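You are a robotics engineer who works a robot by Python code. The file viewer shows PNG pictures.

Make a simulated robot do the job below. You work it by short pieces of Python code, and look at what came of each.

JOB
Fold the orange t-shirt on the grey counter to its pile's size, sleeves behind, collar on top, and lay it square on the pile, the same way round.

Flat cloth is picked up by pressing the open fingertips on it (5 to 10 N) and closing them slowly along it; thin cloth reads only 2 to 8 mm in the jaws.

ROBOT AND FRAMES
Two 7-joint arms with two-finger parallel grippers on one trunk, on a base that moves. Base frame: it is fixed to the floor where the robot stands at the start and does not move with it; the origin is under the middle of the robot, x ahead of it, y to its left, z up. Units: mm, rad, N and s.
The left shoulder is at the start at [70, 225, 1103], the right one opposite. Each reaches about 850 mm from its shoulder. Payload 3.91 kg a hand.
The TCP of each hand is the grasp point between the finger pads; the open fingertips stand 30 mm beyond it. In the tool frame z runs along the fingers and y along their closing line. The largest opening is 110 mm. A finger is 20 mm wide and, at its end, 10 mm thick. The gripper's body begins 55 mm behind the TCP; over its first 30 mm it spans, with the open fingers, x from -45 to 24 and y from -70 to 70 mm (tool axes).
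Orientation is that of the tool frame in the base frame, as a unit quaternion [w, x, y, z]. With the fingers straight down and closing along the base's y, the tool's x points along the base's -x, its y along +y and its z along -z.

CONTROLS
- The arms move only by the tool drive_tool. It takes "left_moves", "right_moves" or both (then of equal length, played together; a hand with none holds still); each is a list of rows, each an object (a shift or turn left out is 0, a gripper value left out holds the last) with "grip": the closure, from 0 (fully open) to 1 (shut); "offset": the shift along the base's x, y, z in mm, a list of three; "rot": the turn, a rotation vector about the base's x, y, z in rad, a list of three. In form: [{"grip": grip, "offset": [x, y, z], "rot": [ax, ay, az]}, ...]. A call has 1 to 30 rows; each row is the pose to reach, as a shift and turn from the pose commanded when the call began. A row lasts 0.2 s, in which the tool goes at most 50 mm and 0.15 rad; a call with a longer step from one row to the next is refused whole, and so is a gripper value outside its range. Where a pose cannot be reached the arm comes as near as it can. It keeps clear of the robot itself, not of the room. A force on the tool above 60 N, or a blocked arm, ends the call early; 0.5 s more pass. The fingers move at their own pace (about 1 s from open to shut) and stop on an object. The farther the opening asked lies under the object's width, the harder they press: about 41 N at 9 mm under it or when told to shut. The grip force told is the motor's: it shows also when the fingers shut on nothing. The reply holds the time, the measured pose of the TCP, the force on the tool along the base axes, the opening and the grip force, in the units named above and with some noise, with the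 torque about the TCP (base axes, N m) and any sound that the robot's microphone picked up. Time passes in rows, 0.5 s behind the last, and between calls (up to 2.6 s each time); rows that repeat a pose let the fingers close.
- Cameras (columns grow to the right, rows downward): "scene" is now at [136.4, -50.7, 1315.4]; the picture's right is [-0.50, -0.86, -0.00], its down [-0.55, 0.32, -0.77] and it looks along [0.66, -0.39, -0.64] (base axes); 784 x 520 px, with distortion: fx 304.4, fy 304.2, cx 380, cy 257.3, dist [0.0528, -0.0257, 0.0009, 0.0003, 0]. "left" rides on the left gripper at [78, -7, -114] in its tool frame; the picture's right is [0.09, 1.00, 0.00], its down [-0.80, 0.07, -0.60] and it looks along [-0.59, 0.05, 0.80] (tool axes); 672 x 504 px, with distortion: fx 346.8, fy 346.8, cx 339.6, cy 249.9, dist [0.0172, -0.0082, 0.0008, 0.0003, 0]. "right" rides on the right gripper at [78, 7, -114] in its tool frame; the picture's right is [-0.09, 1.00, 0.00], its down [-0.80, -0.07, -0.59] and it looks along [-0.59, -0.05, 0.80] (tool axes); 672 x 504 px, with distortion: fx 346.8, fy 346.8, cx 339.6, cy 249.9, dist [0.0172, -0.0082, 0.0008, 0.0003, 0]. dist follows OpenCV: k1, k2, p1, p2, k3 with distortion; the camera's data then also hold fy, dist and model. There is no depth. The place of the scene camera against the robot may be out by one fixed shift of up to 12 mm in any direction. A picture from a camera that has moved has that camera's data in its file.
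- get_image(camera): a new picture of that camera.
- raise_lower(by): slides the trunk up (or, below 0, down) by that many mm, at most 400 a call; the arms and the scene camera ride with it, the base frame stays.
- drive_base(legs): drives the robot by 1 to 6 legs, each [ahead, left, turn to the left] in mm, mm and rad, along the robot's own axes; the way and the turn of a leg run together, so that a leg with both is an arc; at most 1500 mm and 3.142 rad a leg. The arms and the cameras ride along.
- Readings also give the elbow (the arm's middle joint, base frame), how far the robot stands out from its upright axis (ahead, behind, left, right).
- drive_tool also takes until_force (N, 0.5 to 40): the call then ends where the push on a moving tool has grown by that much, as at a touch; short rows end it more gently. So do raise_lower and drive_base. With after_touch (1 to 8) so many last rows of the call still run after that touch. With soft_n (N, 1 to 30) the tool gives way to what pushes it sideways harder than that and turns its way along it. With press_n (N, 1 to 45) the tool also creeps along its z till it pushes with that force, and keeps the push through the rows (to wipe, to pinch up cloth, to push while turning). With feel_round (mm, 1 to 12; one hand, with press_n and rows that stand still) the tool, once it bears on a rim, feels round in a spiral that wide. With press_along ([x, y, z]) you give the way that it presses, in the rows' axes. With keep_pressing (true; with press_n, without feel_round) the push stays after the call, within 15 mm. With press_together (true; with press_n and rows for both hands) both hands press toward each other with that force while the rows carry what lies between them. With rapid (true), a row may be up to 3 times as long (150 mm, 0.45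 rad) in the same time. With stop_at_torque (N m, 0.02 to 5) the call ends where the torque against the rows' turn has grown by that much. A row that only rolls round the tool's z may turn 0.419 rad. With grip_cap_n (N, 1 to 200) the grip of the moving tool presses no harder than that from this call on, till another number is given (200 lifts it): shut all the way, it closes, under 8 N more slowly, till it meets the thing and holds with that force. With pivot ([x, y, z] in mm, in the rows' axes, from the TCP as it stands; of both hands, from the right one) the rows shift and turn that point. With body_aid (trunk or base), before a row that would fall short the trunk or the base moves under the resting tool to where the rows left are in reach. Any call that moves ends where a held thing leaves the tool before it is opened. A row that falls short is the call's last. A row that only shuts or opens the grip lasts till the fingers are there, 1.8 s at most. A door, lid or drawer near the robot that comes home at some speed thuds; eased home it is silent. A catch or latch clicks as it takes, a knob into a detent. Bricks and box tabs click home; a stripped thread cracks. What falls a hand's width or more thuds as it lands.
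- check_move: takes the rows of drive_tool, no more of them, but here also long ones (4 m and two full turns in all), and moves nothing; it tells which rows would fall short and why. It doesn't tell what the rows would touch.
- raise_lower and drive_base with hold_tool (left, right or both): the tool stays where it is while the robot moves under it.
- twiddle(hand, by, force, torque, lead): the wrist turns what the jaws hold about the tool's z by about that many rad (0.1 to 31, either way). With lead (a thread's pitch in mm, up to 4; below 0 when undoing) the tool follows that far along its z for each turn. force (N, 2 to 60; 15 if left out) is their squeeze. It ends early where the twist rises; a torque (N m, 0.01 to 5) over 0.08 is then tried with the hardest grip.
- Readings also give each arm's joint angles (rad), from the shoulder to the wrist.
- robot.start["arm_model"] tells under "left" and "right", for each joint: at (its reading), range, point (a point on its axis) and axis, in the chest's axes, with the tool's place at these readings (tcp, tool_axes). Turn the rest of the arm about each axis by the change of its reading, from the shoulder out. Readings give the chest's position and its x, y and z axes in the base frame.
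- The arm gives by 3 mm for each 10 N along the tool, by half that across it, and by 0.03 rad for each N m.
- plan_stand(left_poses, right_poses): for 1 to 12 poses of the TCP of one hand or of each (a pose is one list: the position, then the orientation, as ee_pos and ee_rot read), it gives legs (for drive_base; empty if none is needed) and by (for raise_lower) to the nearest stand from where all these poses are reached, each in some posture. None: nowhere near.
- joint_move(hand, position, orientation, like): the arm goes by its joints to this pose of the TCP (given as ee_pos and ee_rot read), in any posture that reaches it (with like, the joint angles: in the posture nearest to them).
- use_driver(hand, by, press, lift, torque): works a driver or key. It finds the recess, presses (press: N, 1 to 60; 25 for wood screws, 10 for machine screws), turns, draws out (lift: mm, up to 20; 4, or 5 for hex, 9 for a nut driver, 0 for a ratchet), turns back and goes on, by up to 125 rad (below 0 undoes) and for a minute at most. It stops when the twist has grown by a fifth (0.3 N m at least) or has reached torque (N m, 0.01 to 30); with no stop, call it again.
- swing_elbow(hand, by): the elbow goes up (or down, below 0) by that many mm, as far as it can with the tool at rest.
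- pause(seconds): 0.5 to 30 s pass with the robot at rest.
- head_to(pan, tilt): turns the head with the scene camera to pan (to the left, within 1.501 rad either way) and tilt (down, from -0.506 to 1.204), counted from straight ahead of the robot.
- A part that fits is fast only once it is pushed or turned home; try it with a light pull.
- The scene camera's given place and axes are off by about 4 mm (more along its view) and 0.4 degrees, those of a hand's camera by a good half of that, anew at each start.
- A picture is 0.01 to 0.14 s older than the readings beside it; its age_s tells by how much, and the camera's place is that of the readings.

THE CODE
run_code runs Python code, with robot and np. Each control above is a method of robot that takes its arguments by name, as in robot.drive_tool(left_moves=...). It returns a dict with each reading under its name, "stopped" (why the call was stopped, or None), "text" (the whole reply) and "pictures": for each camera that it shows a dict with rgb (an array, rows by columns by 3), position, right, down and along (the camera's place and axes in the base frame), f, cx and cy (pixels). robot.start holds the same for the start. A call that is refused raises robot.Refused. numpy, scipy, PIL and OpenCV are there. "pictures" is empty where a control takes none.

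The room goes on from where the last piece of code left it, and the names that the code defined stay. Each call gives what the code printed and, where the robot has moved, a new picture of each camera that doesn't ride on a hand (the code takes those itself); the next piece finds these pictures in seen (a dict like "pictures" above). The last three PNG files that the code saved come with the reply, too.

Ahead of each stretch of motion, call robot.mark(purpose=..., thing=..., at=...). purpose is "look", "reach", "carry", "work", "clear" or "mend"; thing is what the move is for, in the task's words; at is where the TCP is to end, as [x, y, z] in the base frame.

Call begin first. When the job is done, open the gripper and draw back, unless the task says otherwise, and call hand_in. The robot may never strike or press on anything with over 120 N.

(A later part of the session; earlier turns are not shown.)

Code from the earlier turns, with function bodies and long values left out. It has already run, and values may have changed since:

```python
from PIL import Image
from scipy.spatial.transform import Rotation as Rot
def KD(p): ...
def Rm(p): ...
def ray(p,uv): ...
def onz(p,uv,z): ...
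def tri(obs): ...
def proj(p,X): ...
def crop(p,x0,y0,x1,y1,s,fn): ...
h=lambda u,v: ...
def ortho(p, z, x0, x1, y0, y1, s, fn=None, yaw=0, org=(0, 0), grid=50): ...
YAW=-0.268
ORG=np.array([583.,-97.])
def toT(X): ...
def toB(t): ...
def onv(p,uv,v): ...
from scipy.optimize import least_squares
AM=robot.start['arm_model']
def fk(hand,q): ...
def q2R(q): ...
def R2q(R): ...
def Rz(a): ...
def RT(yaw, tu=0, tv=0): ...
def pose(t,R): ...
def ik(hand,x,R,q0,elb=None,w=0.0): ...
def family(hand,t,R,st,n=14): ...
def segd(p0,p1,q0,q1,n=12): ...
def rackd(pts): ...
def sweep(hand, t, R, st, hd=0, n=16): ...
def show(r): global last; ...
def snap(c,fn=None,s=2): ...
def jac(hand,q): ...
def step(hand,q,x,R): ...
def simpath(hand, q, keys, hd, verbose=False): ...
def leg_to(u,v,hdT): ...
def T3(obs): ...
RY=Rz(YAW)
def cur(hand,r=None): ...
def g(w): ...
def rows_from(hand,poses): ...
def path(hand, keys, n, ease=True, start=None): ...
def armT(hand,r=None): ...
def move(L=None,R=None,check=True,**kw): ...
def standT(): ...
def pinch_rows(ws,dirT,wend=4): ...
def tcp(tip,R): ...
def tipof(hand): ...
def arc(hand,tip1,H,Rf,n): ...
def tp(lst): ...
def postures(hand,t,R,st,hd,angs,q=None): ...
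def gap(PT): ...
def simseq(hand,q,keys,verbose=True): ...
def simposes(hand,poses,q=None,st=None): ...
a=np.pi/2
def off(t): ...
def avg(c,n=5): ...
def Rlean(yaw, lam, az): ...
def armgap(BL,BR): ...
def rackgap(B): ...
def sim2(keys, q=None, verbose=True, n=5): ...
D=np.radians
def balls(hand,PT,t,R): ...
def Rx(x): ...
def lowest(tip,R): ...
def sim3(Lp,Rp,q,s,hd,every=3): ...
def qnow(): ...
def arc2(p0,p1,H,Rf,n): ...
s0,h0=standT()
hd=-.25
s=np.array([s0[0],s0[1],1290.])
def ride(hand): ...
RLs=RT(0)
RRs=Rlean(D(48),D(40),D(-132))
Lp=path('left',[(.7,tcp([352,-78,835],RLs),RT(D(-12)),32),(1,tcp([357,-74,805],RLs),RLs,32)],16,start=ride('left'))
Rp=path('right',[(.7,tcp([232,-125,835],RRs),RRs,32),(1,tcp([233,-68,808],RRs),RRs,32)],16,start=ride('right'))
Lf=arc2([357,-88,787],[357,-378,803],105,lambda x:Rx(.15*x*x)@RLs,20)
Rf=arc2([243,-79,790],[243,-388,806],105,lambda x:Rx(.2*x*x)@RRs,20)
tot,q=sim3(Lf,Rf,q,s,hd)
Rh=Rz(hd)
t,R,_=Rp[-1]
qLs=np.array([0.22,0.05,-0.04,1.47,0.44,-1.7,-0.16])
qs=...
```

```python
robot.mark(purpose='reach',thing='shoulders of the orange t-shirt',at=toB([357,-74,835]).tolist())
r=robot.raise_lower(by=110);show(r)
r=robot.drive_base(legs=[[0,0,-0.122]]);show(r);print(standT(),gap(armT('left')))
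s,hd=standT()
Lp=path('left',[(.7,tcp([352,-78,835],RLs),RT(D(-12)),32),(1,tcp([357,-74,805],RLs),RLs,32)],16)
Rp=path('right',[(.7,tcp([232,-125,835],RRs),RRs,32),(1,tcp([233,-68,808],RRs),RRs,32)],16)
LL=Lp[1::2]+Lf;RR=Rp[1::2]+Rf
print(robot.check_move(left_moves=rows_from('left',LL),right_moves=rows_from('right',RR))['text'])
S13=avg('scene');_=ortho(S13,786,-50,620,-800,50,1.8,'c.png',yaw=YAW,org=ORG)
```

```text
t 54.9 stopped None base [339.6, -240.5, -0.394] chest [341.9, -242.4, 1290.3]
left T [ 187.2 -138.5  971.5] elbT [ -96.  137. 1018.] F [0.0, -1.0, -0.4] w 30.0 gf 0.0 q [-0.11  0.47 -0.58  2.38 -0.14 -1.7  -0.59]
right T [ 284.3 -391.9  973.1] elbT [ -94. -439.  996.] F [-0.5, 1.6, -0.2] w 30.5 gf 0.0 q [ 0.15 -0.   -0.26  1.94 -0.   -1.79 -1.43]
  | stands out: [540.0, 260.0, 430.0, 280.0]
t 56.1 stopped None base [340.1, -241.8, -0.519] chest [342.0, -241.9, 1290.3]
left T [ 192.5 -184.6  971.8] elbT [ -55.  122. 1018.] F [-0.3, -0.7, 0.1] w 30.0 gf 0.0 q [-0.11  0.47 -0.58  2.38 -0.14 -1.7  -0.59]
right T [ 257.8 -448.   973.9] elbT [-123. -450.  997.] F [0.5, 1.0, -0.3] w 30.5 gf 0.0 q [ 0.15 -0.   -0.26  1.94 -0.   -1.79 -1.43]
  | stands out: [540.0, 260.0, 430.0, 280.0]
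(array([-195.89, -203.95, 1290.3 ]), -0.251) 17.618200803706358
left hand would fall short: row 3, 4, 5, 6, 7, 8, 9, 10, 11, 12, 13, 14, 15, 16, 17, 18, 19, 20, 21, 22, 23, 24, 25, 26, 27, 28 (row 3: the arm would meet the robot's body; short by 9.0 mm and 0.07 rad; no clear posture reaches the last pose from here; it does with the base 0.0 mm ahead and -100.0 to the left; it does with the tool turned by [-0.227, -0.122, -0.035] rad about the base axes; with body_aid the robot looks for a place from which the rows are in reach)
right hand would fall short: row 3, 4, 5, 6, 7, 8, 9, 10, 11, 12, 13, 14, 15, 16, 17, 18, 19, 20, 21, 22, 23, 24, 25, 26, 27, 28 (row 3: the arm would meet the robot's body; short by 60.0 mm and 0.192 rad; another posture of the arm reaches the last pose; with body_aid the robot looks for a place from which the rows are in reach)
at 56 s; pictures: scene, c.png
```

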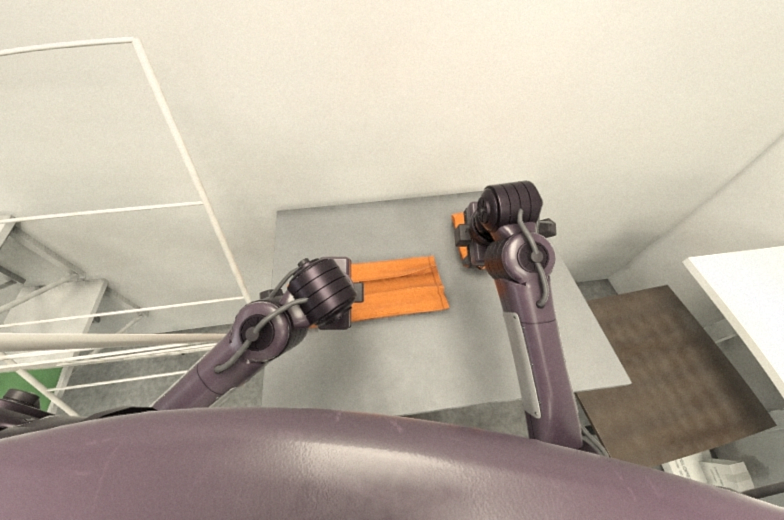

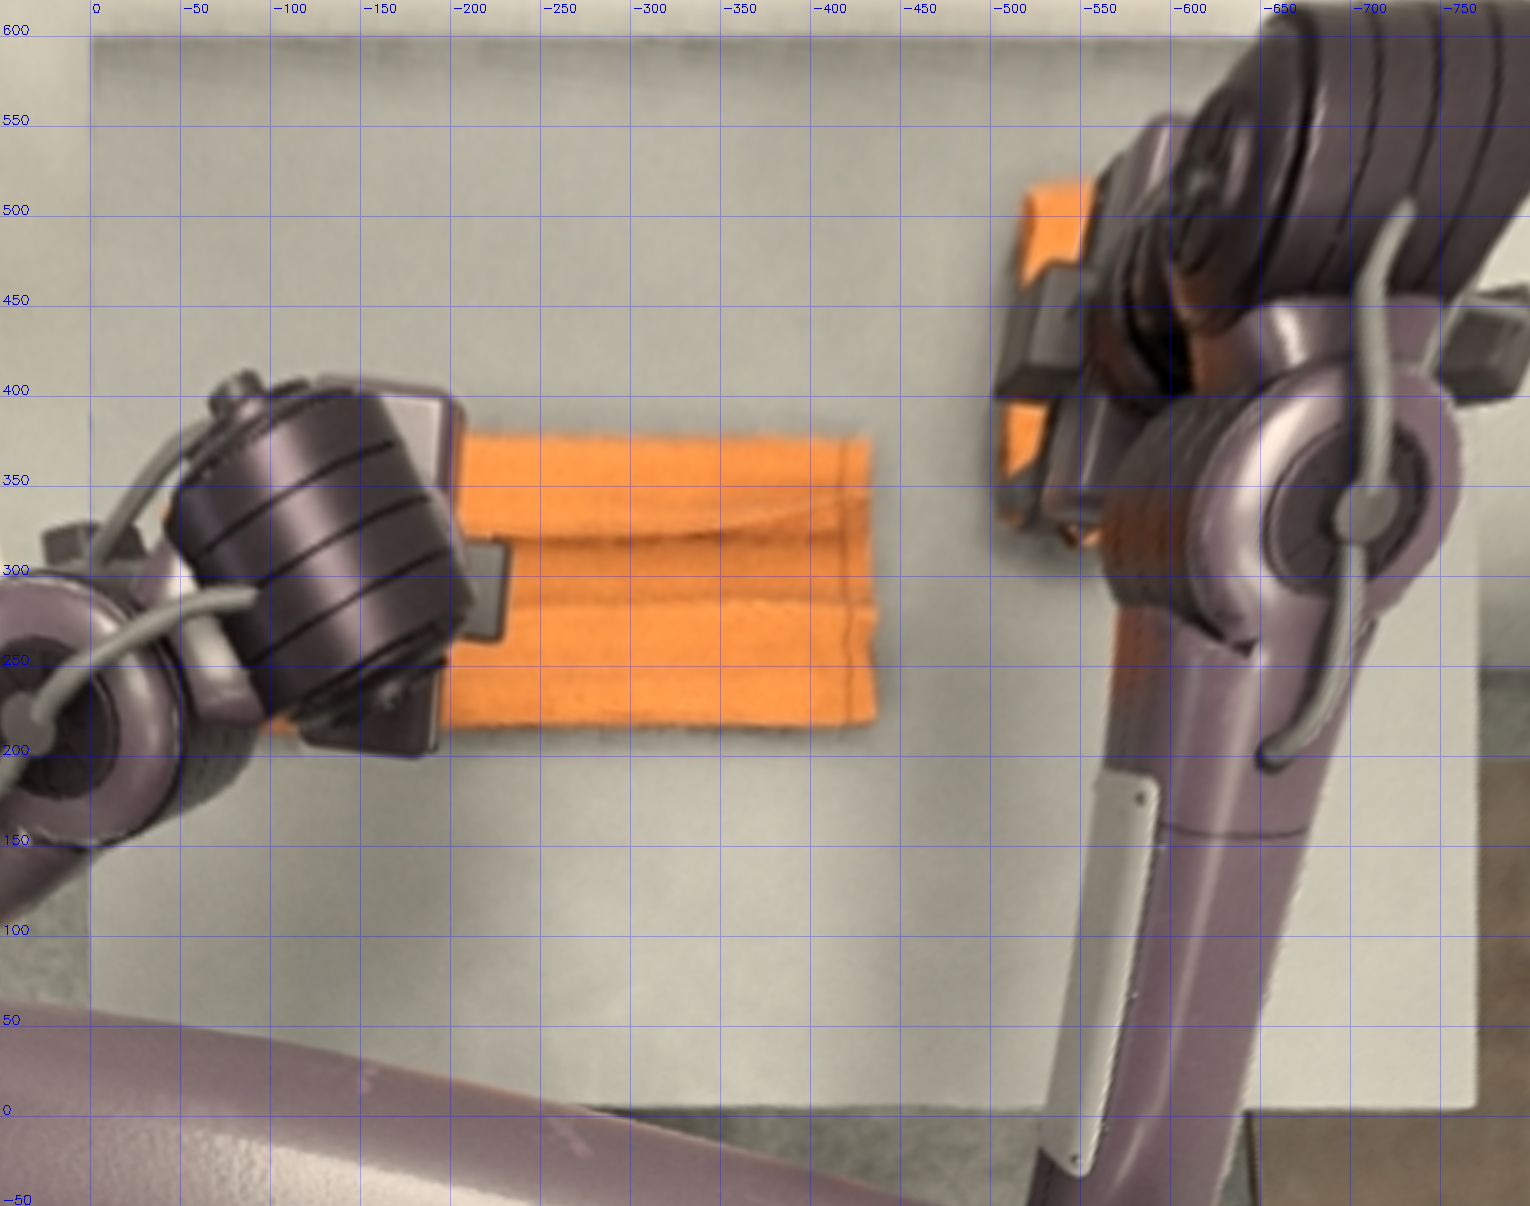

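```python
def chk(L=None,R=None):
    a_={}
    if L is not None:a_['left_moves']=rows_from('left',L)
    if R is not None:a_['right_moves']=rows_from('right',R)
    return robot.check_move(**a_)['text']
Rpark=[(tcp([300,-620,950],RT(a,0,-.3)),RT(a,0,-.3),None)]
LL=Lp[1::2]+Lf
print('left alone:',chk(LL,Rpark*len(LL)))
q={'left':qnow()['left']};Rh=Rz(hd);qq=q['left']
for k,(t,R,w) in enumerate(LL):
    qq,e,pts=step('left',qq,Rh.T@(t-s),Rh.T@R)
    if k>17:print(k+1,(t+30*R[:,2]).round(),qq)
print('right w/ left at far:',chk([Lp[-1]]*16,Rp))
qq=qnow()['right']
for k,(t,R,w) in enumerate(Rp):
    qq,e,pts=step('right',qq,Rh.T@(t-s),Rh.T@R)
    if k<9:print(k+1,(t+30*R[:,2]).round(),qq)
```

```text
left alone: left hand would fall short: row 3, 4, 5, 6, 7, 8, 9, 10, 11, 12, 13, 14, 15, 16, 17, 18, 19, 20, 21, 22, 23, 24, 25, 26, 27, 28 (row 3: the arm would meet the robot's body; short by 9.0 mm and 0.07 rad; no clear posture reaches the last pose from here; it does with the base 0.0 mm ahead and -100.0 to the left; it does with the tool turned by [-0.227, -0.122, -0.035] rad about the base axes; with body_aid the robot looks for a place from which the rows are in reach)
19 [ 357. -261.  900.] [ 0.53 -0.05 -0.48  1.34  0.5  -1.91  0.22]
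20 [ 357. -287.  895.] [ 0.57 -0.11 -0.51  1.25  0.5  -1.87  0.25]
21 [ 357. -311.  888.] [ 0.61 -0.16 -0.53  1.14  0.5  -1.83  0.28]
22 [ 357. -331.  878.] [ 0.64 -0.22 -0.53  1.03  0.5  -1.78  0.3 ]
23 [ 357. -348.  865.] [ 0.68 -0.27 -0.52  0.91  0.49 -1.71  0.33]
24 [ 357. -360.  852.] [ 0.72 -0.32 -0.5   0.79  0.47 -1.65  0.35]
25 [ 357. -369.  839.] [ 0.75 -0.36 -0.48  0.68  0.45 -1.58  0.38]
26 [ 357. -375.  826.] [ 0.79 -0.39 -0.45  0.56  0.42 -1.52  0.41]
27 [ 357. -377.  814.] [ 0.82 -0.39 -0.43  0.49  0.29 -1.48  0.53]
28 [ 357. -378.  803.] [ 0.86 -0.4  -0.42  0.4   0.18 -1.43  0.63]
right w/ left at far: left hand would fall short: row 1, 2, 3, 4, 5, 6, 7, 8, 9, 10, 11, 12, 13, 14, 15, 16 (row 1: the arm would meet the robot's body; short by 127.0 mm and 0.925 rad; another posture of the arm reaches the last pose; with body_aid the robot looks for a place from which the rows are in reach)
right hand would fall short: row 5, 6, 7, 8, 9, 10, 11, 12, 13, 14, 15, 16 (row 5: the arm would meet the robot's body; short by 19.0 mm and 0.052 rad; the last pose is in reach with the trunk moved by 50.0 mm; with body_aid the robot looks for a place from which the rows are in reach)
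1 [ 264. -429.  939.] [ 0.12 -0.04 -0.26  1.93  0.02 -1.77 -1.41]
2 [ 260. -402.  930.] [ 0.08 -0.08 -0.29  1.93  0.05 -1.73 -1.36]
3 [ 256. -370.  919.] [ 0.03 -0.13 -0.31  1.93  0.09 -1.69 -1.31]
4 [ 251. -334.  908.] [-0.03 -0.19 -0.34  1.93  0.13 -1.62 -1.27]
5 [ 246. -296.  896.] [-0.1  -0.26 -0.36  1.91  0.16 -1.53 -1.23]
6 [ 242. -258.  883.] [-0.18 -0.33 -0.38  1.88  0.18 -1.42 -1.2 ]
7 [ 238. -221.  871.] [-0.23 -0.34 -0.37  1.84 -0.1  -1.32 -0.88]
8 [ 235. -188.  859.] [-0.28 -0.37 -0.41  1.79 -0.08 -1.21 -0.85]
9 [ 233. -159.  849.] [-0.3  -0.39 -0.44  1.74 -0.06 -1.12 -0.82]
at 56 s; pictures: scene
```

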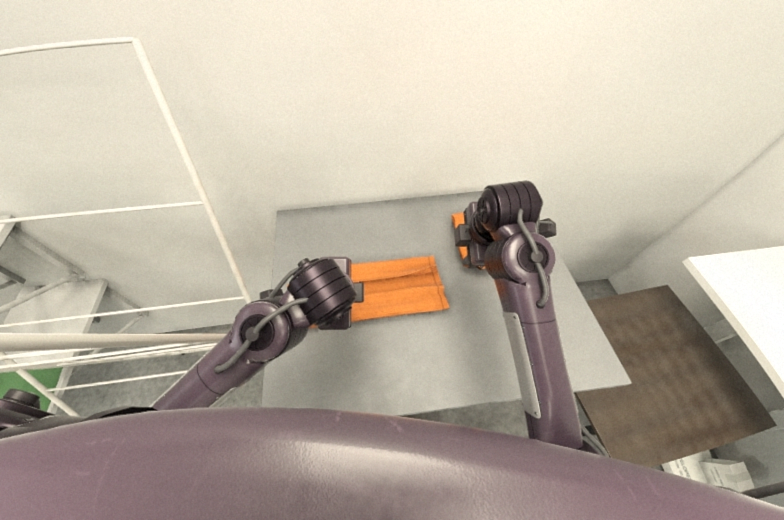

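```python
for yawL,tl in[(-165,.15),(-165,0),(-165,-.1),(-150,0)]:
    RLs=RT(D(yawL))
    Lp=path('left',[(.7,tcp([352,-78,835],RLs),RT(D(yawL+10)),32),(1,tcp([357,-74,805],RLs),RLs,32)],16)
    Lf=arc2([357,-88,787],[357,-378,803],105,lambda x:Rx(tl*x*x)@RLs,20)
    Lc=[(tcp([357,-430,800],Rx(tl-.15)@RLs),Rx(tl-.15)@RLs,None)]
    LL=Lp[1::2]+Lf+Lc
    print(yawL,tl,chk(LL,Rpark*len(LL)))
    qq=qnow()['left'];gg=[]
    for k,(t,R,w) in enumerate(LL):
        qq,e,pts=step('left',qq,Rh.T@(t-s),Rh.T@R);gg.append(round(rackgap(balls('left',pts@Rh.T+s,t,R)[:-1])))
        if k in(7,16,27,28):print('   ',k+1,qq,round(e))
    print('   rack',min(gg))
```

```text
-165 0.15 left hand would fall short: row 22, 23, 24, 25, 26, 27, 28, 29 (row 22: the arm would meet the robot's body; short by 12.0 mm and 0.0 rad; no clear posture reaches the last pose from here; it does with the base 71.0 mm ahead and -71.0 to the left; it does with the tool turned by [-0.367, -0.367, 0.0] rad about the base axes; with body_aid the robot looks for a place from which the rows are in reach)
    8 [ 0.22 -0.01  0.2   1.47 -0.48 -1.7  -2.35] 0
    17 [ 0.39 -0.13 -0.06  1.49 -0.39 -1.92 -2.15] 0
    28 [ 0.88 -0.36 -0.44  0.4  -0.16 -1.43 -1.93] 0
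    29 [ 1.07 -0.36 -0.43  0.11 -0.7  -1.14 -1.43] 30
   rack 21
-165 0 left hand would fall short: row 22, 23, 24, 25, 26, 27, 28, 29 (row 22: the arm would meet the robot's body; short by 12.0 mm and 0.0 rad; another posture of the arm reaches the last pose; with body_aid the robot looks for a place from which the rows are in reach)
    8 [ 0.22 -0.01  0.2   1.47 -0.48 -1.7  -2.35] 0
    17 [ 0.38 -0.15 -0.03  1.5  -0.39 -1.91 -2.17] 0
    28 [ 0.71 -0.28 -0.36  0.7  -0.22 -1.45 -1.96] 0
    29 [ 0.78 -0.36 -0.27  0.52 -0.2  -1.27 -1.99] 0
   rack 21
-165 -0.1 left hand would fall short: row 22, 23, 24, 25, 26, 27, 28, 29 (row 22: the arm would meet the robot's body; short by 23.0 mm and 0.0 rad; another posture of the arm reaches the last pose; with body_aid the robot looks for a place from which the rows are in reach)
    8 [ 0.22 -0.01  0.2   1.47 -0.48 -1.7  -2.35] 0
    17 [ 0.37 -0.16 -0.01  1.51 -0.39 -1.91 -2.19] 0
    28 [ 0.63 -0.27 -0.28  0.81 -0.25 -1.43 -2.  ] 0
    29 [ 0.69 -0.34 -0.19  0.66 -0.24 -1.26 -2.03] 0
   rack 21
-150 0 left hand would fall short: row 22, 23, 24, 25, 26, 27, 28, 29 (row 22: the arm would meet the robot's body; short by 10.0 mm and 0.0 rad; another posture of the arm reaches the last pose; with body_aid the robot looks for a place from which the rows are in reach)
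    8 [ 0.21 -0.01  0.19  1.48 -0.4  -1.7  -2.15] 0
    17 [ 0.37 -0.13 -0.06  1.5  -0.32 -1.91 -1.96] 0
    28 [ 0.7  -0.29 -0.36  0.7  -0.16 -1.45 -1.75] 0
    29 [ 0.78 -0.37 -0.26  0.53 -0.16 -1.28 -1.78] 0
   rack 22
at 56 s; pictures: scene
```

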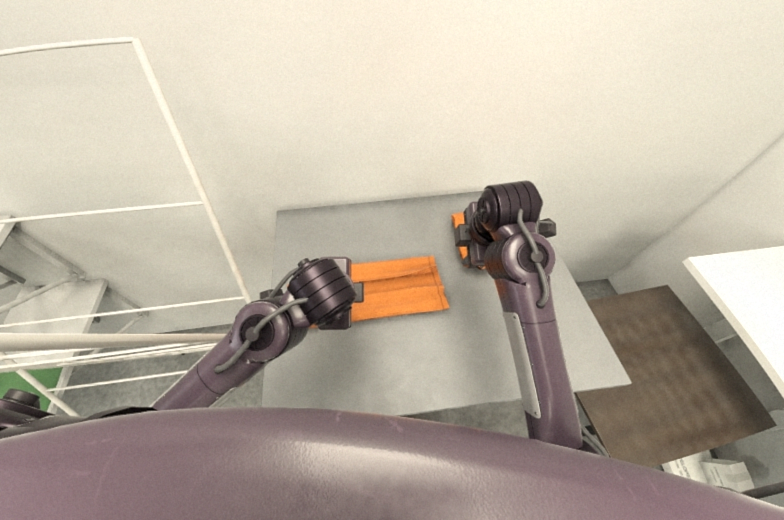

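```python
def ik5(hand,t,R,q0,j5,s,hd):
    Rh=Rz(hd);x=Rh.T@(np.array(t)-s);Rl=Rh.T@R;rg=np.array(AM[hand]['range']);lo,hi=rg[:,0]+.01,rg[:,1]-.01
    def f(q):
        xx,RR,pts=fk(hand,q);return [*(xx-x),*(200*Rot.from_matrix(RR@Rl.T).as_rotvec()),200*(q[4]-j5)]
    sol=least_squares(f,np.clip(q0,lo+1e-3,hi-1e-3),bounds=(lo,hi),max_nfev=60);return sol.x,np.linalg.norm(sol.fun)
def run1(hand,poses,q,s,hd):
    Rh=Rz(hd);j2=[];gg=[];ee=[]
    for t,R,w in poses:
        q,e,pts=step(hand,q,Rh.T@(np.array(t)-s),Rh.T@R);B=balls(hand,pts@Rh.T+s,np.array(t),R)
        j2.append(q[1]);gg.append(rackgap(B[1:-1]));ee.append(e)
    return q,np.array(j2),np.array(gg),np.array(ee)
RLs=RT(D(-165))
for zc in(1290,1240):
  s2=np.array([s[0],s[1],zc])
  for tl in(0,-.25):
    Lf=arc2([357,-88,787],[357,-378,803],105,lambda x:Rx(tl*x)@RLs,14)
    Lc=[(tcp([357,-430,800],Rx(tl-.2)@RLs),Rx(tl-.2)@RLs,None)]
    q0=np.array([.22,0,.2,1.47,-.48,-1.7,-2.35])
    for j5 in(-.5,0,.5,.9,1.3):
        q0,e=ik5('left',tcp([357,-88,787],RLs),RLs,q0,j5,s2,hd)
        qe,j2,gg,ee=run1('left',Lf+Lc,q0,s2,hd)
        print(zc,tl,j5,'e0',round(e),'q0',q0,'j2 end',j2[-2].round(2),j2[-1].round(2),'rack',gg.min().round(),'err',ee.max().round())
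```

```text
1290 0 -0.5 e0 0 q0 [ 0.23  0.    0.16  1.41 -0.5  -1.65 -2.29] j2 end -0.28 -0.34 rack 27.0 err 0.0
1290 0 0 e0 0 q0 [ 0.2   0.01  0.05  1.44 -0.   -1.65 -2.68] j2 end -0.33 -0.32 rack 32.0 err 0.0
1290 0 0.5 e0 9 q0 [ 0.22  0.05 -0.1   1.42  0.48 -1.65 -2.99] j2 end -0.38 -0.38 rack 26.0 err 0.0
1290 0 0.9 e0 46 q0 [ 0.26  0.14 -0.35  1.4   0.8  -1.69 -2.99] j2 end -0.38 -0.38 rack 26.0 err 0.0
1290 0 1.3 e0 81 q0 [ 0.34  0.27 -0.65  1.42  1.13 -1.79 -2.99] j2 end -0.37 -0.37 rack 28.0 err 0.0
1290 -0.25 -0.5 e0 0 q0 [ 0.23  0.    0.16  1.41 -0.5  -1.65 -2.29] j2 end -0.27 -0.34 rack 27.0 err 0.0
1290 -0.25 0 e0 0 q0 [ 0.2   0.01  0.05  1.44 -0.   -1.65 -2.68] j2 end -0.34 -0.3 rack 33.0 err 0.0
1290 -0.25 0.5 e0 9 q0 [ 0.22  0.05 -0.1   1.42  0.48 -1.65 -2.99] j2 end -0.4 -0.37 rack 36.0 err 0.0
1290 -0.25 0.9 e0 46 q0 [ 0.26  0.14 -0.35  1.4   0.8  -1.69 -2.99] j2 end -0.4 -0.37 rack 36.0 err 0.0
1290 -0.25 1.3 e0 81 q0 [ 0.34  0.27 -0.65  1.42  1.13 -1.79 -2.99] j2 end -0.39 -0.37 rack 36.0 err 0.0
1240 0 -0.5 e0 0 q0 [ 0.25 -0.06  0.21  1.54 -0.5  -1.79 -2.33] j2 end -0.3 -0.39 rack 38.0 err 6.0
1240 0 0 e0 0 q0 [ 0.21  0.01  0.05  1.56 -0.   -1.78 -2.68] j2 end -0.3 -0.38 rack 36.0 err 13.0
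1240 0 0.5 e0 5 q0 [ 0.24  0.09 -0.13  1.54  0.49 -1.8  -2.99] j2 end -0.3 -0.39 rack 26.0 err 6.0
1240 0 0.9 e0 39 q0 [ 0.29  0.22 -0.39  1.53  0.82 -1.85 -2.99] j2 end -0.3 -0.39 rack 26.0 err 6.0
1240 0 1.3 e0 70 q0 [ 0.4   0.38 -0.72  1.54  1.17 -1.95 -2.99] j2 end -0.3 -0.39 rack 28.0 err 8.0
1240 -0.25 -0.5 e0 0 q0 [ 0.25 -0.06  0.21  1.54 -0.5  -1.79 -2.33] j2 end -0.32 -0.23 rack 38.0 err 0.0
1240 -0.25 0 e0 0 q0 [ 0.21  0.01  0.05  1.56 -0.   -1.78 -2.68] j2 end -0.34 -0.24 rack 37.0 err 0.0
1240 -0.25 0.5 e0 5 q0 [ 0.24  0.09 -0.13  1.54  0.49 -1.8  -2.99] j2 end -0.36 -0.28 rack 29.0 err 0.0
1240 -0.25 0.9 e0 39 q0 [ 0.29  0.22 -0.39  1.53  0.82 -1.85 -2.99] j2 end -0.36 -0.28 rack 29.0 err 0.0
1240 -0.25 1.3 e0 70 q0 [ 0.4   0.38 -0.72  1.54  1.17 -1.95 -2.99] j2 end -0.37 -0.3 rack 31.0 err 0.0
at 56 s; pictures: none, as the robot has not moved
```

```python
RLs=RT(D(-180))
for zc in(1290,1320):
  s2=np.array([s[0],s[1],zc])
  for tl in(0,-.15):
    Lf=arc2([357,-88,787],[357,-378,803],105,lambda x:Rx(tl*x)@RLs,14)
    Lc=[(tcp([357,-430,800],Rx(tl-.2)@RLs),Rx(tl-.2)@RLs,None)]
    q0=np.array([.22,0,.2,1.47,-.48,-1.7,-2.35])
    for j5 in(-.7,-1.,-1.2,-1.4):
        q0,e=ik5('left',tcp([357,-88,787],RLs),RLs,q0,j5,s2,hd)
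        qe,j2,gg,ee=run1('left',Lf+Lc,q0,s2,hd)
        print(zc,tl,j5,'e0',round(e),'q0',q0,'j2 min',j2[:-1].min().round(2),j2[-1].round(2),'rack',gg.min().round(),'err',ee.max().round())
for tip,tl in[([357,-235,905],0),([357,-378,803],0),([357,-378,803],-.2),([357,-430,800],-.3)]:
    q0=np.array([.6,-.2,-.3,1.,-.3,-1.6,-2.]);R=Rx(tl)@RLs;print(tip,tl)
    for j5 in(-.3,-.6,-.9,-1.2,-1.4):
        q0,e=ik5('left',tcp(tip,R),R,q0,j5,s,hd);PT=fk('left',q0)[2]@Rh.T+s;print('  ',round(e),q0,PT[3].round(),round(rackgap(balls('left',PT,tcp(tip,R),R)[1:-1])))
```

```text
1290 0 -0.7 e0 0 q0 [ 0.25  0.    0.2   1.38 -0.7  -1.65 -2.38] j2 min -0.27 -0.32 rack 24.0 err 0.0
1290 0 -1.0 e0 0 q0 [ 0.3   0.01  0.24  1.31 -1.   -1.65 -2.13] j2 min -0.28 -0.29 rack 19.0 err 0.0
1290 0 -1.2 e0 0 q0 [ 0.34  0.03  0.26  1.26 -1.2  -1.64 -1.94] j2 min -0.28 -0.29 rack 8.0 err 0.0
1290 0 -1.4 e0 0 q0 [ 0.39  0.06  0.25  1.18 -1.4  -1.62 -1.74] j2 min -0.29 -0.29 rack 1.0 err 0.0
1290 -0.15 -0.7 e0 0 q0 [ 0.25  0.    0.2   1.38 -0.7  -1.65 -2.38] j2 min -0.26 -0.3 rack 24.0 err 0.0
1290 -0.15 -1.0 e0 0 q0 [ 0.3   0.01  0.24  1.31 -1.   -1.65 -2.13] j2 min -0.31 -0.25 rack 18.0 err 0.0
1290 -0.15 -1.2 e0 0 q0 [ 0.34  0.03  0.26  1.26 -1.2  -1.64 -1.94] j2 min -0.33 -0.24 rack 6.0 err 0.0
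1290 -0.15 -1.4 e0 0 q0 [ 0.39  0.06  0.25  1.18 -1.4  -1.62 -1.74] j2 min -0.32 -0.24 rack -0.0 err 0.0
1320 0 -0.7 e0 0 q0 [ 0.25  0.06  0.14  1.29 -0.7  -1.54 -2.34] j2 min -0.28 -0.34 rack 11.0 err 0.0
1320 0 -1.0 e0 0 q0 [ 0.31  0.1   0.13  1.21 -1.   -1.5  -2.05] j2 min -0.27 -0.33 rack 4.0 err 0.0
1320 0 -1.2 e0 0 q0 [ 0.36  0.16  0.07  1.15 -1.2  -1.44 -1.82] j2 min -0.28 -0.34 rack -7.0 err 0.0
1320 0 -1.4 e0 0 q0 [ 0.51  0.39 -0.36  1.07 -1.4  -1.06 -1.37] j2 min -0.29 -0.29 rack -57.0 err 19.0
1320 -0.15 -0.7 e0 0 q0 [ 0.25  0.06  0.14  1.29 -0.7  -1.54 -2.34] j2 min -0.23 -0.29 rack 11.0 err 0.0
1320 -0.15 -1.0 e0 0 q0 [ 0.31  0.1   0.13  1.21 -1.   -1.5  -2.05] j2 min -0.26 -0.25 rack 3.0 err 0.0
1320 -0.15 -1.2 e0 0 q0 [ 0.36  0.16  0.07  1.15 -1.2  -1.44 -1.82] j2 min -0.31 -0.23 rack -7.0 err 0.0
1320 -0.15 -1.4 e0 0 q0 [ 0.51  0.39 -0.36  1.07 -1.4  -1.06 -1.37] j2 min -0.29 -0.29 rack -56.0 err 0.0
[357, -235, 905] 0
   0 [ 0.42 -0.16 -0.11  1.46 -0.3  -1.91 -2.44] [  48.  -83. 1028.] 62
   0 [ 0.44 -0.22  0.    1.42 -0.6  -1.93 -2.23] [  48.  -99. 1034.] 67
   0 [ 0.48 -0.28  0.14  1.37 -0.9  -1.98 -2.02] [  52. -117. 1044.] 70
   9 [ 0.52 -0.32  0.25  1.3  -1.19 -2.   -1.81] [  58. -129. 1053.] 72
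   19 [ 0.56 -0.33  0.31  1.24 -1.38 -2.   -1.66] [  65. -132. 1059.] 71
[357, -378, 803] 0
   0 [ 0.72 -0.28 -0.36  0.68 -0.3  -1.44 -2.15] [ 100. -137. 1088.] 59
   0 [ 0.8  -0.25 -0.39  0.58 -0.6  -1.37 -1.85] [ 118. -135. 1103.] 54
   0 [ 0.99 -0.25 -0.56  0.31 -0.9  -1.14 -1.52] [ 146. -146. 1147.] 51
   11 [ 1.18 -0.32 -1.28  0.13 -1.19 -0.44 -1.01] [ 148. -175. 1190.] 60
   33 [ 1.19 -0.25 -1.39  0.3  -1.29 -0.36 -0.85] [ 161. -158. 1189.] 51
[357, -378, 803] -0.2
   0 [ 0.56 -0.27 -0.19  0.9  -0.3  -1.4  -2.29] [  70. -124. 1058.] 65
   0 [ 0.62 -0.22 -0.22  0.83 -0.6  -1.34 -1.99] [  89. -114. 1065.] 56
   0 [ 0.74 -0.15 -0.36  0.7  -0.9  -1.19 -1.64] [ 119. -105. 1086.] 43
   6 [ 1.07 -0.08 -1.12  0.5  -1.18 -0.47 -1.01] [ 172. -108. 1156.] 30
   35 [ 1.03 -0.05 -0.97  0.57 -1.27 -0.62 -1.01] [ 171.  -97. 1146.] 26
[357, -430, 800] -0.3
   0 [ 0.66 -0.33 -0.16  0.7  -0.3  -1.24 -2.28] [  84. -145. 1079.] 67
   0 [ 0.74 -0.26 -0.27  0.61 -0.6  -1.14 -1.94] [ 108. -133. 1092.] 56
   0 [ 0.95 -0.21 -0.6   0.37 -0.9  -0.82 -1.51] [ 145. -134. 1134.] 46
   25 [ 1.14 -0.22 -1.24  0.29 -1.11 -0.25 -1.02] [ 160. -149. 1176.] 48
   55 [ 1.1  -0.16 -1.09  0.41 -1.2  -0.41 -1.02] [ 167. -130. 1167.] 39
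at 56 s; pictures: none, as the robot has not moved
```

```python
s,hd=standT();RLs=RT(D(-180));RRs=Rlean(D(48),D(40),D(-132))
Lp=path('left',[(.7,tcp([352,-78,830],RLs),RT(D(-168)),32),(1,tcp([357,-74,803],RLs),RLs,32)],14)
print(chk(Lp))
qL1,j2,gg,ee=run1('left',Lp,qnow()['left'],s,hd);print(qL1,gg.min(),ee.max())
tR1=tcp([226,-135,850],RRs)
qR1,e=ik5('right',tR1,RRs,np.array([0.3,0.02,-1.11,1.43,-0.31,-0.81,0.42]),-.3,s,hd);print(qR1,e)
q1,er,pts=ik('right',Rh.T@(tR1-s),Rh.T@RRs,np.array([0.3,0.02,-1.11,1.6,-0.31,-0.95,0.42]));print(q1,er,(pts@Rh.T+s)[3]);qR1=q1
BL=balls('left',fk('left',qL1)[2]@Rh.T+s,Lp[-1][0],RLs)
for f in np.linspace(0,1,6):
    qq=qnow()['right']*(1-f)+qR1*f;x,R,pts=fk('right',qq);t=Rh@x+s;R=Rh@R
    print(round(f,1),(t+30*R[:,2]).round(),round(armgap(BL,balls('right',pts@Rh.T+s,t,R))),lowest(t+30*R[:,2],R))
def lin(p0,p1,R,n): return [(tcp(np.array(p0)*(1-f)+np.array(p1)*f,R),R,None) for f in np.arange(1,n+1)/n]
La=lin([357,-74,803],[357,-88,787],RLs,4)+lin([357,-88,787],[357,-105,840],RLs,2)+lin([357,-105,840],[357,-170,888],RLs,3)
Ra=lin([226,-135,850],[243,-79,790],RRs,4)+lin([243,-79,790],[243,-105,843],RRs,2)+lin([243,-105,843],[243,-175,890],RRs,3)
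tot,q=sim3(La,Ra,{'left':qL1,'right':qR1},s,hd);print(tot)
s2=np.array([-212,-204,s[2]]);hd2=hd-.2;M=Rz(hd2-hd)
stL=(M@(La[-1][0]-s)+s2,M@RLs);stR=(M@(Ra[-1][0]-s)+s2,M@RRs);print(stL[0]+30*stL[1][:,2],stR[0]+30*stR[1][:,2])
RLe=Rx(.1)@RLs;RRe=Rx(.2)@RRs
Lb=path('left',[(.5,tcp([357,-345,865],RLe),RLe,None),(1,tcp([357,-378,803],RLe),RLe,None)],8,start=stL)+lin([357,-378,803],[357,-435,800],Rx(-.1)@RLs,3)
Rb=path('right',[(.5,tcp([243,-350,868],RRe),RRe,None),(1,tcp([243,-388,806],RRe),RRe,None)],8,start=stR)+lin([243,-388,806],[243,-440,800],RRs,3)
tot,q=sim3(Lb,Rb,q,s2,hd2,2);print(tot)
print('shoulder to rack top',[round(np.linalg.norm((s*(1-f)+s2*f+Rz(hd*(1-f)+hd2*f)@[67,225,0])-np.array([30,44,1290]))) for f in np.linspace(0,1,5)])
```

```text
every row is in reach
[ 0.23 -0.02  0.23  1.45 -0.6  -1.7  -2.52] 19.816870760585104 0.19726205878592526
[-0.15 -0.14 -0.61  1.72 -0.3  -1.05 -0.25] 1.7668218464799818e-12
[ 0.22  0.16 -0.92  1.7  -0.55 -0.9   0.49] 0.0014763798745561613 [-118.25 -487.49 1002.69]
0.0 [ 264. -446.  948.] 278 225
0.2 [ 295. -397.  940.] 226 204
0.4 [ 311. -335.  928.] 162 180
0.6 [ 306. -266.  908.] 97 156
0.8 [ 278. -196.  882.] 54 134
1.0 [ 226. -135.  850.] 61 98
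2 arms 51 rack 20 err [0. 0.] qL [ 0.23 -0.    0.19  1.41 -0.58 -1.66 -2.49] [  12.  -20. 1003.] qR [ 0.28  0.06 -1.05  1.46 -0.36 -0.8   0.4 ] [ -95. -461. 1006.]
5 arms 32 rack 41 err [0. 0.] qL [ 0.27 -0.08  0.2   1.52 -0.58 -1.8  -2.49] [  16.  -44. 1007.] qR [ 0.27  0.07 -0.97  1.57 -0.48 -0.89  0.45] [ -98. -465. 1005.]
8 arms 35 rack 62 err [0. 0.] qL [ 0.35 -0.15  0.09  1.53 -0.54 -1.92 -2.41] [  31.  -73. 1018.] qR [ 0.21  0.14 -0.71  1.77 -0.84 -0.96  0.59] [-119. -483. 1002.]
[31. 20.  0.  0.]
[ 336.61 -280.57  888.  ] [ 223.89 -262.82  890.  ]
1 arms 50 rack 66 err [0. 0.] qL [ 0.44 -0.11 -0.03  1.38 -0.47 -1.89 -2.26] [  62. -123. 1029.] qR [ 0.25  0.15 -0.53  1.66 -1.08 -0.72  0.58] [-183. -506. 1007.]
3 arms 53 rack 63 err [0. 0.] qL [ 0.55 -0.1  -0.15  1.16 -0.39 -1.81 -2.13] [  89. -135. 1048.] qR [ 0.33  0.2  -0.43  1.46 -1.2  -0.48  0.47] [-169. -530. 1018.]
5 arms 55 rack 62 err [0. 0.] qL [ 0.61 -0.11 -0.22  0.99 -0.35 -1.68 -2.1 ] [ 100. -144. 1058.] qR [ 0.34  0.23 -0.42  1.33 -1.17 -0.41  0.35] [-170. -538. 1020.]
7 arms 55 rack 62 err [0. 0.] qL [ 0.65 -0.11 -0.27  0.85 -0.33 -1.58 -2.09] [ 107. -149. 1066.] qR [ 0.35  0.23 -0.43  1.23 -1.13 -0.37  0.26] [-168. -539. 1021.]
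9 arms 55 rack 66 err [0. 0.] qL [ 0.62 -0.15 -0.15  0.87 -0.35 -1.44 -2.13] [  96. -155. 1061.] qR [ 0.36  0.28 -0.47  1.32 -1.08 -0.51  0.25] [-174. -553. 1025.]
10 arms 54 rack 67 err [0. 0.] qL [ 0.68 -0.18 -0.18  0.77 -0.32 -1.4  -2.13] [ 104. -167. 1074.] qR [ 0.38  0.3  -0.46  1.29 -1.09 -0.48  0.23] [-173. -560. 1029.]
[49. 62.  0.  0.]
shoulder to rack top [115, 112, 111, 111, 112]
at 56 s; pictures: scene
```

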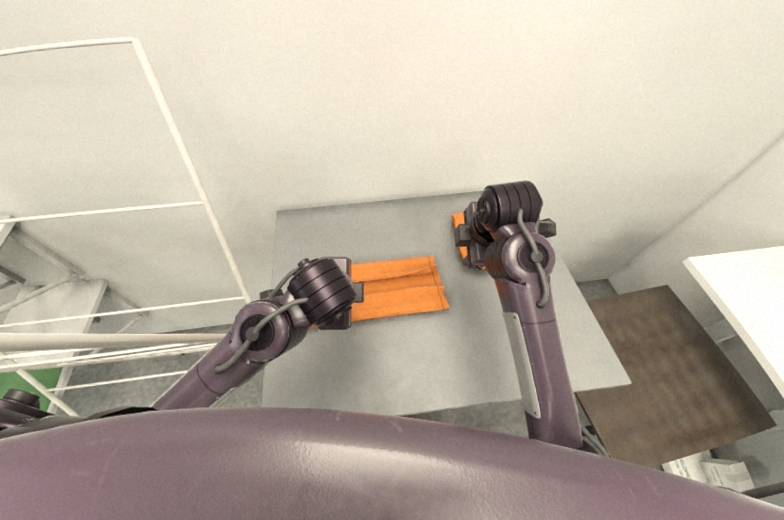

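```python
robot.mark(purpose='reach',thing='shoulders of the orange t-shirt',at=toB(Lp[-1][0]).tolist())
r=move(Lp)
robot.mark(purpose='reach',thing='shoulders of the orange t-shirt',at=toB(tR1).tolist())
r=robot.joint_move(hand='right',position=toB(tR1).tolist(),orientation=R2q(RY@RRs),like=[float(x) for x in qR1]);show(r)
L14=avg('left',2);R14=avg('right',2)
Image.fromarray(L14['rgb']).resize((1344,1008),Image.LANCZOS).save('a.png');Image.fromarray(R14['rgb']).resize((1344,1008),Image.LANCZOS).save('b.png')
_=ortho(L14,786,280,440,-160,0,5,'c.png',yaw=YAW,org=ORG,grid=20)
```

```text
Traceback (most recent call last):
  File "code44", line 3, in <module>
    r=move(Lp)
  File "code15", line 44, in move
    r=robot.drive_tool(**a,**kw);show(r);print('rack clearance (centre line)',round(rackd(armT('left'))));return r
Refused: row 3 steps farther than a row can; nothing moved
at 56 s; pictures: scene
```

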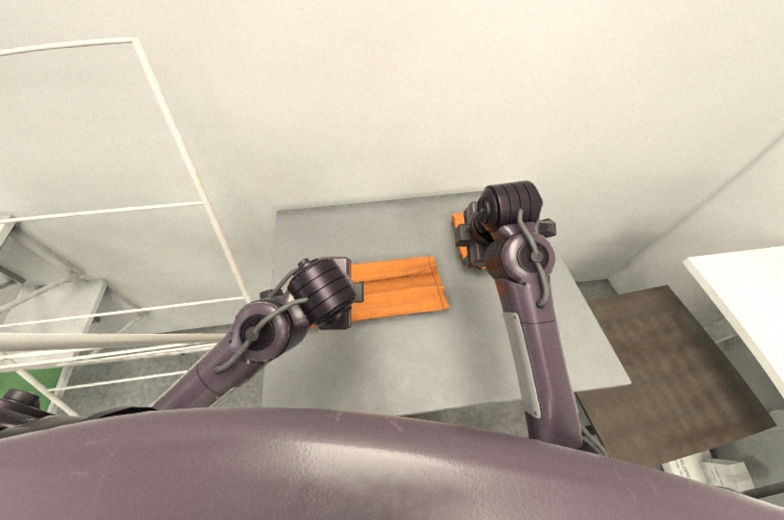

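```python
def maxstep(hand,poses):
    t0,R0_=cur(hand);m=[0,0]
    for t,R,w in poses:
        m=[max(m[0],np.linalg.norm(np.array(t)-t0)),max(m[1],Rot.from_matrix(R@R0_.T).magnitude())];t0,R0_=np.array(t),R
    return m
for n in range(14,26):
    Lp=path('left',[(.75,tcp([352,-78,830],RLs),RT(D(-168)),32),(1,tcp([357,-74,803],RLs),RLs,32)],n)
    if maxstep('left',Lp)[1]<.147:break
print(n,maxstep('left',Lp))
robot.mark(purpose='reach',thing='shoulders of the orange t-shirt',at=toB(Lp[-1][0]).tolist())
r=move(Lp)
robot.mark(purpose='reach',thing='shoulders of the orange t-shirt',at=toB(tR1).tolist())
r=robot.joint_move(hand='right',position=toB(tR1).tolist(),orientation=R2q(RY@RRs),like=[float(x) for x in qR1]);show(r)
def big(p,fn): Image.fromarray(p['rgb']).resize((p['rgb'].shape[1]*2,p['rgb'].shape[0]*2),Image.LANCZOS).save(fn)
L14=avg('left',2);R14=avg('right',2);big(L14,'a.png');big(R14,'b.png')
_=ortho(L14,786,280,440,-160,0,5,'c.png',yaw=YAW,org=ORG,grid=20)
```

```text
16 [np.float64(26.465520717159322), 0.14603693704526727]
t 60.3 stopped None base [340.1, -241.8, -0.521] chest [342.6, -243.2, 1290.2]
left T [356.  -74.2 832.9] elbT [   7.  -27. 1002.] F [0.9, -1.0, 0.9] w 32.9 gf 0.1 q [ 0.22 -0.03  0.25  1.48 -0.63 -1.71 -2.51]
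right T [ 257.8 -449.   973.9] elbT [-124. -450.  996.] F [0.0, 0.2, -1.0] w 30.5 gf 0.1 q [ 0.14 -0.   -0.26  1.95 -0.   -1.79 -1.43]
  | left joints allow a turn about the tool's z of: [1.047, -2.793]
  | stands out: [600.0, 260.0, 340.0, 280.0]
rack clearance (centre line) 86
t 63.1 stopped None base [340.1, -241.8, -0.521] chest [342.7, -242.6, 1290.0]
left T [356.3 -74.1 832.8] elbT [   8.  -28. 1002.] F [0.3, -1.2, -0.2] w 32.9 gf 0.2 q [ 0.22 -0.03  0.25  1.48 -0.63 -1.71 -2.51]
right T [ 213.4 -149.   872.7] elbT [-121. -488. 1001.] F [1.1, 0.5, -0.3] w 30.5 gf 0.1 q [ 0.22  0.16 -0.93  1.71 -0.53 -0.91  0.47]
  | stands out: [600.0, 260.0, 340.0, 320.0]
at 63 s; pictures: scene, a.png, b.png, c.png
```

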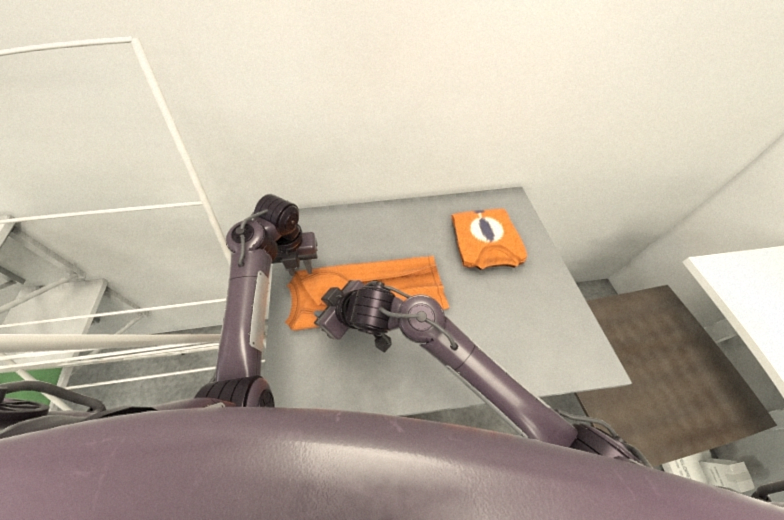

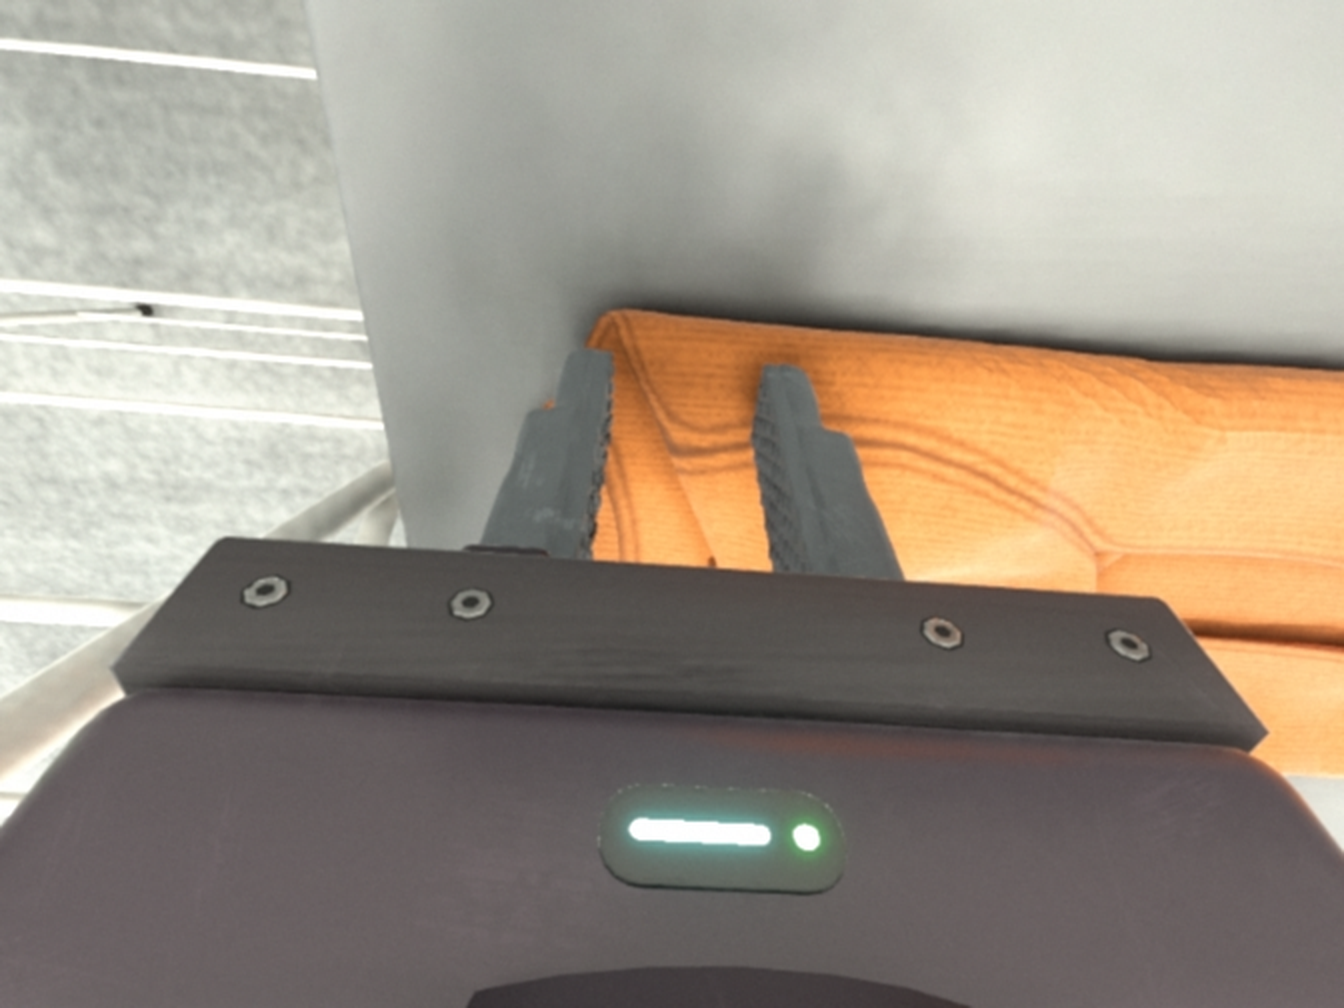

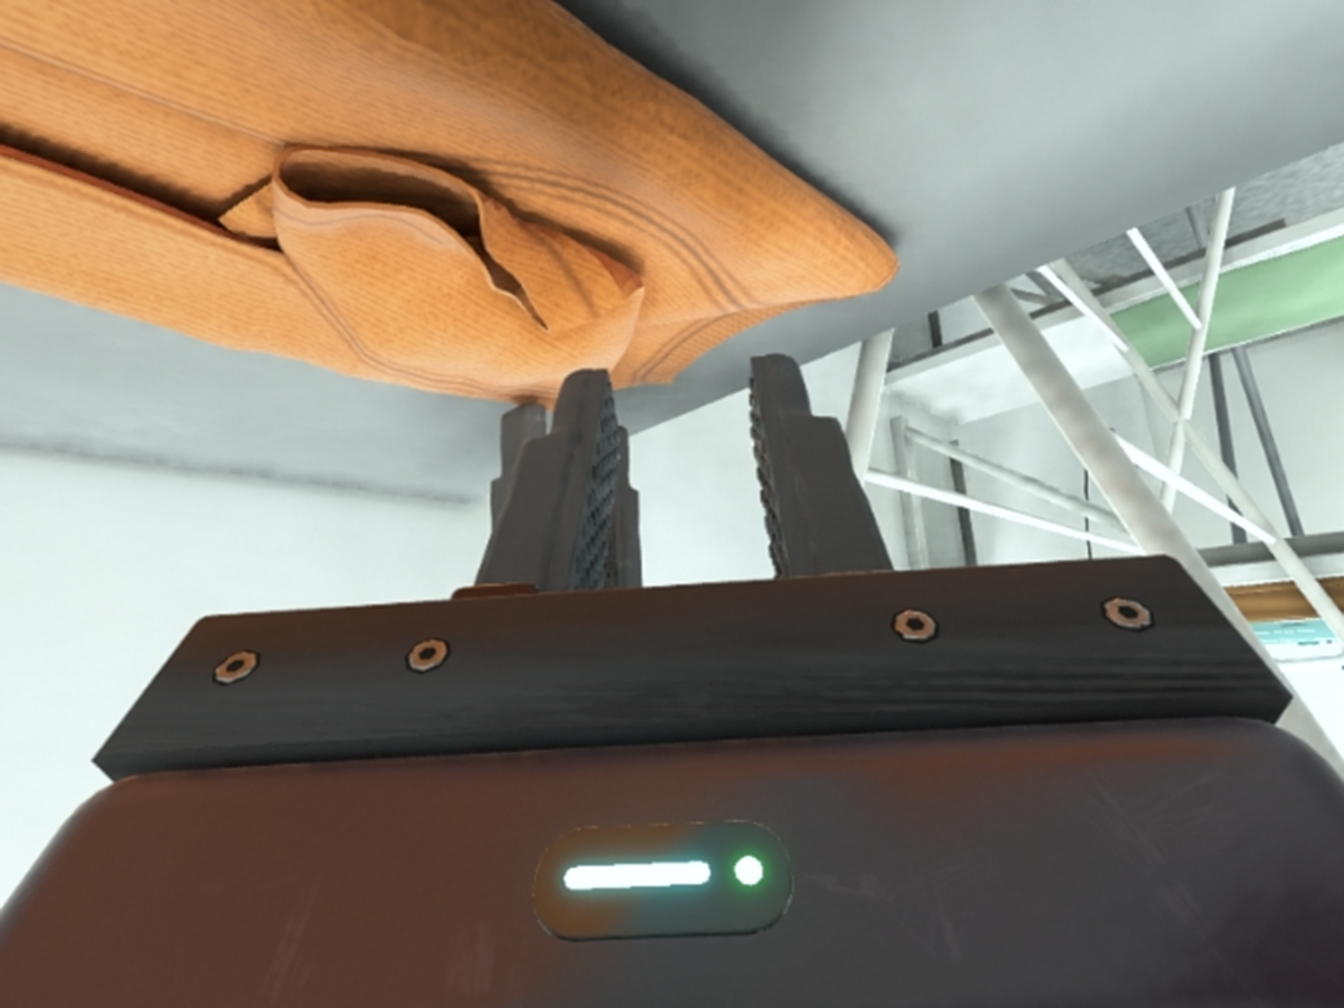

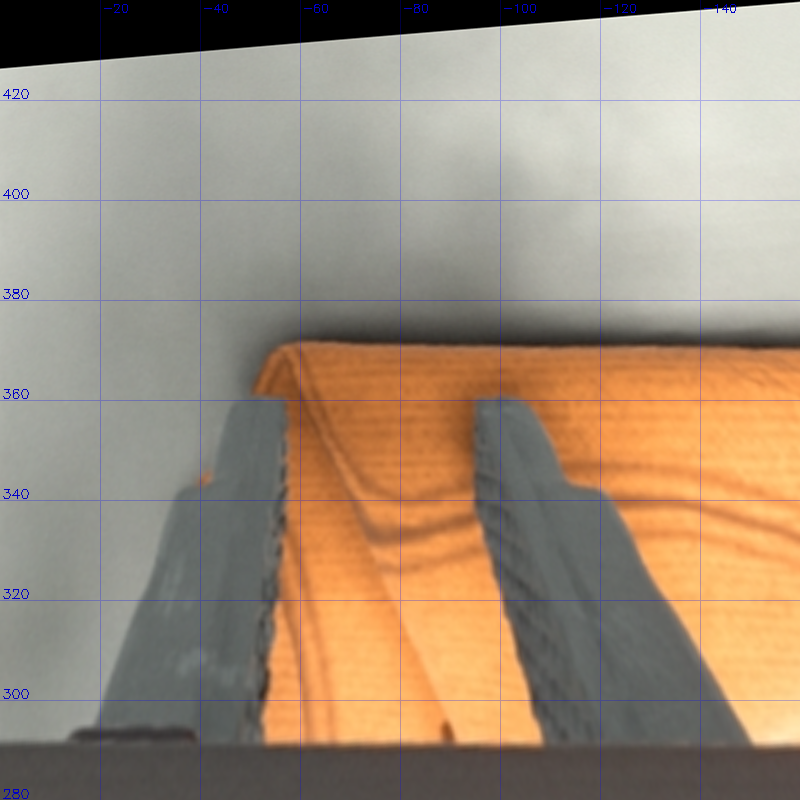

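```python
S14=avg('scene',6)
for n,uv,z in[('corner',(898,262),786),('corner2',(880,290),786),('fold',(555,0),785),('tipfar',(672,382),784),('flap',(795,305),788)]: print(n,toT(onz(R14,h(*uv),z)))
_=ortho(S14,786,160,420,-460,0,3,'a.png',yaw=YAW,org=ORG,grid=20)
_=ortho(S14,814,280,540,-720,-460,4,'b.png',yaw=YAW,org=ORG,grid=20)
_=ortho(R14,787,190,350,-180,-20,5,'c.png',yaw=YAW,org=ORG,grid=20)
```

```text
corner [210.39 -46.52 786.  ]
corner2 [223.4  -35.41 786.  ]
fold [ 208.41 -180.81  785.  ]
tipfar [328.59 -36.02 784.  ]
flap [246.52 -53.94 788.  ]
at 63 s; pictures: a.png, b.png, c.png
```

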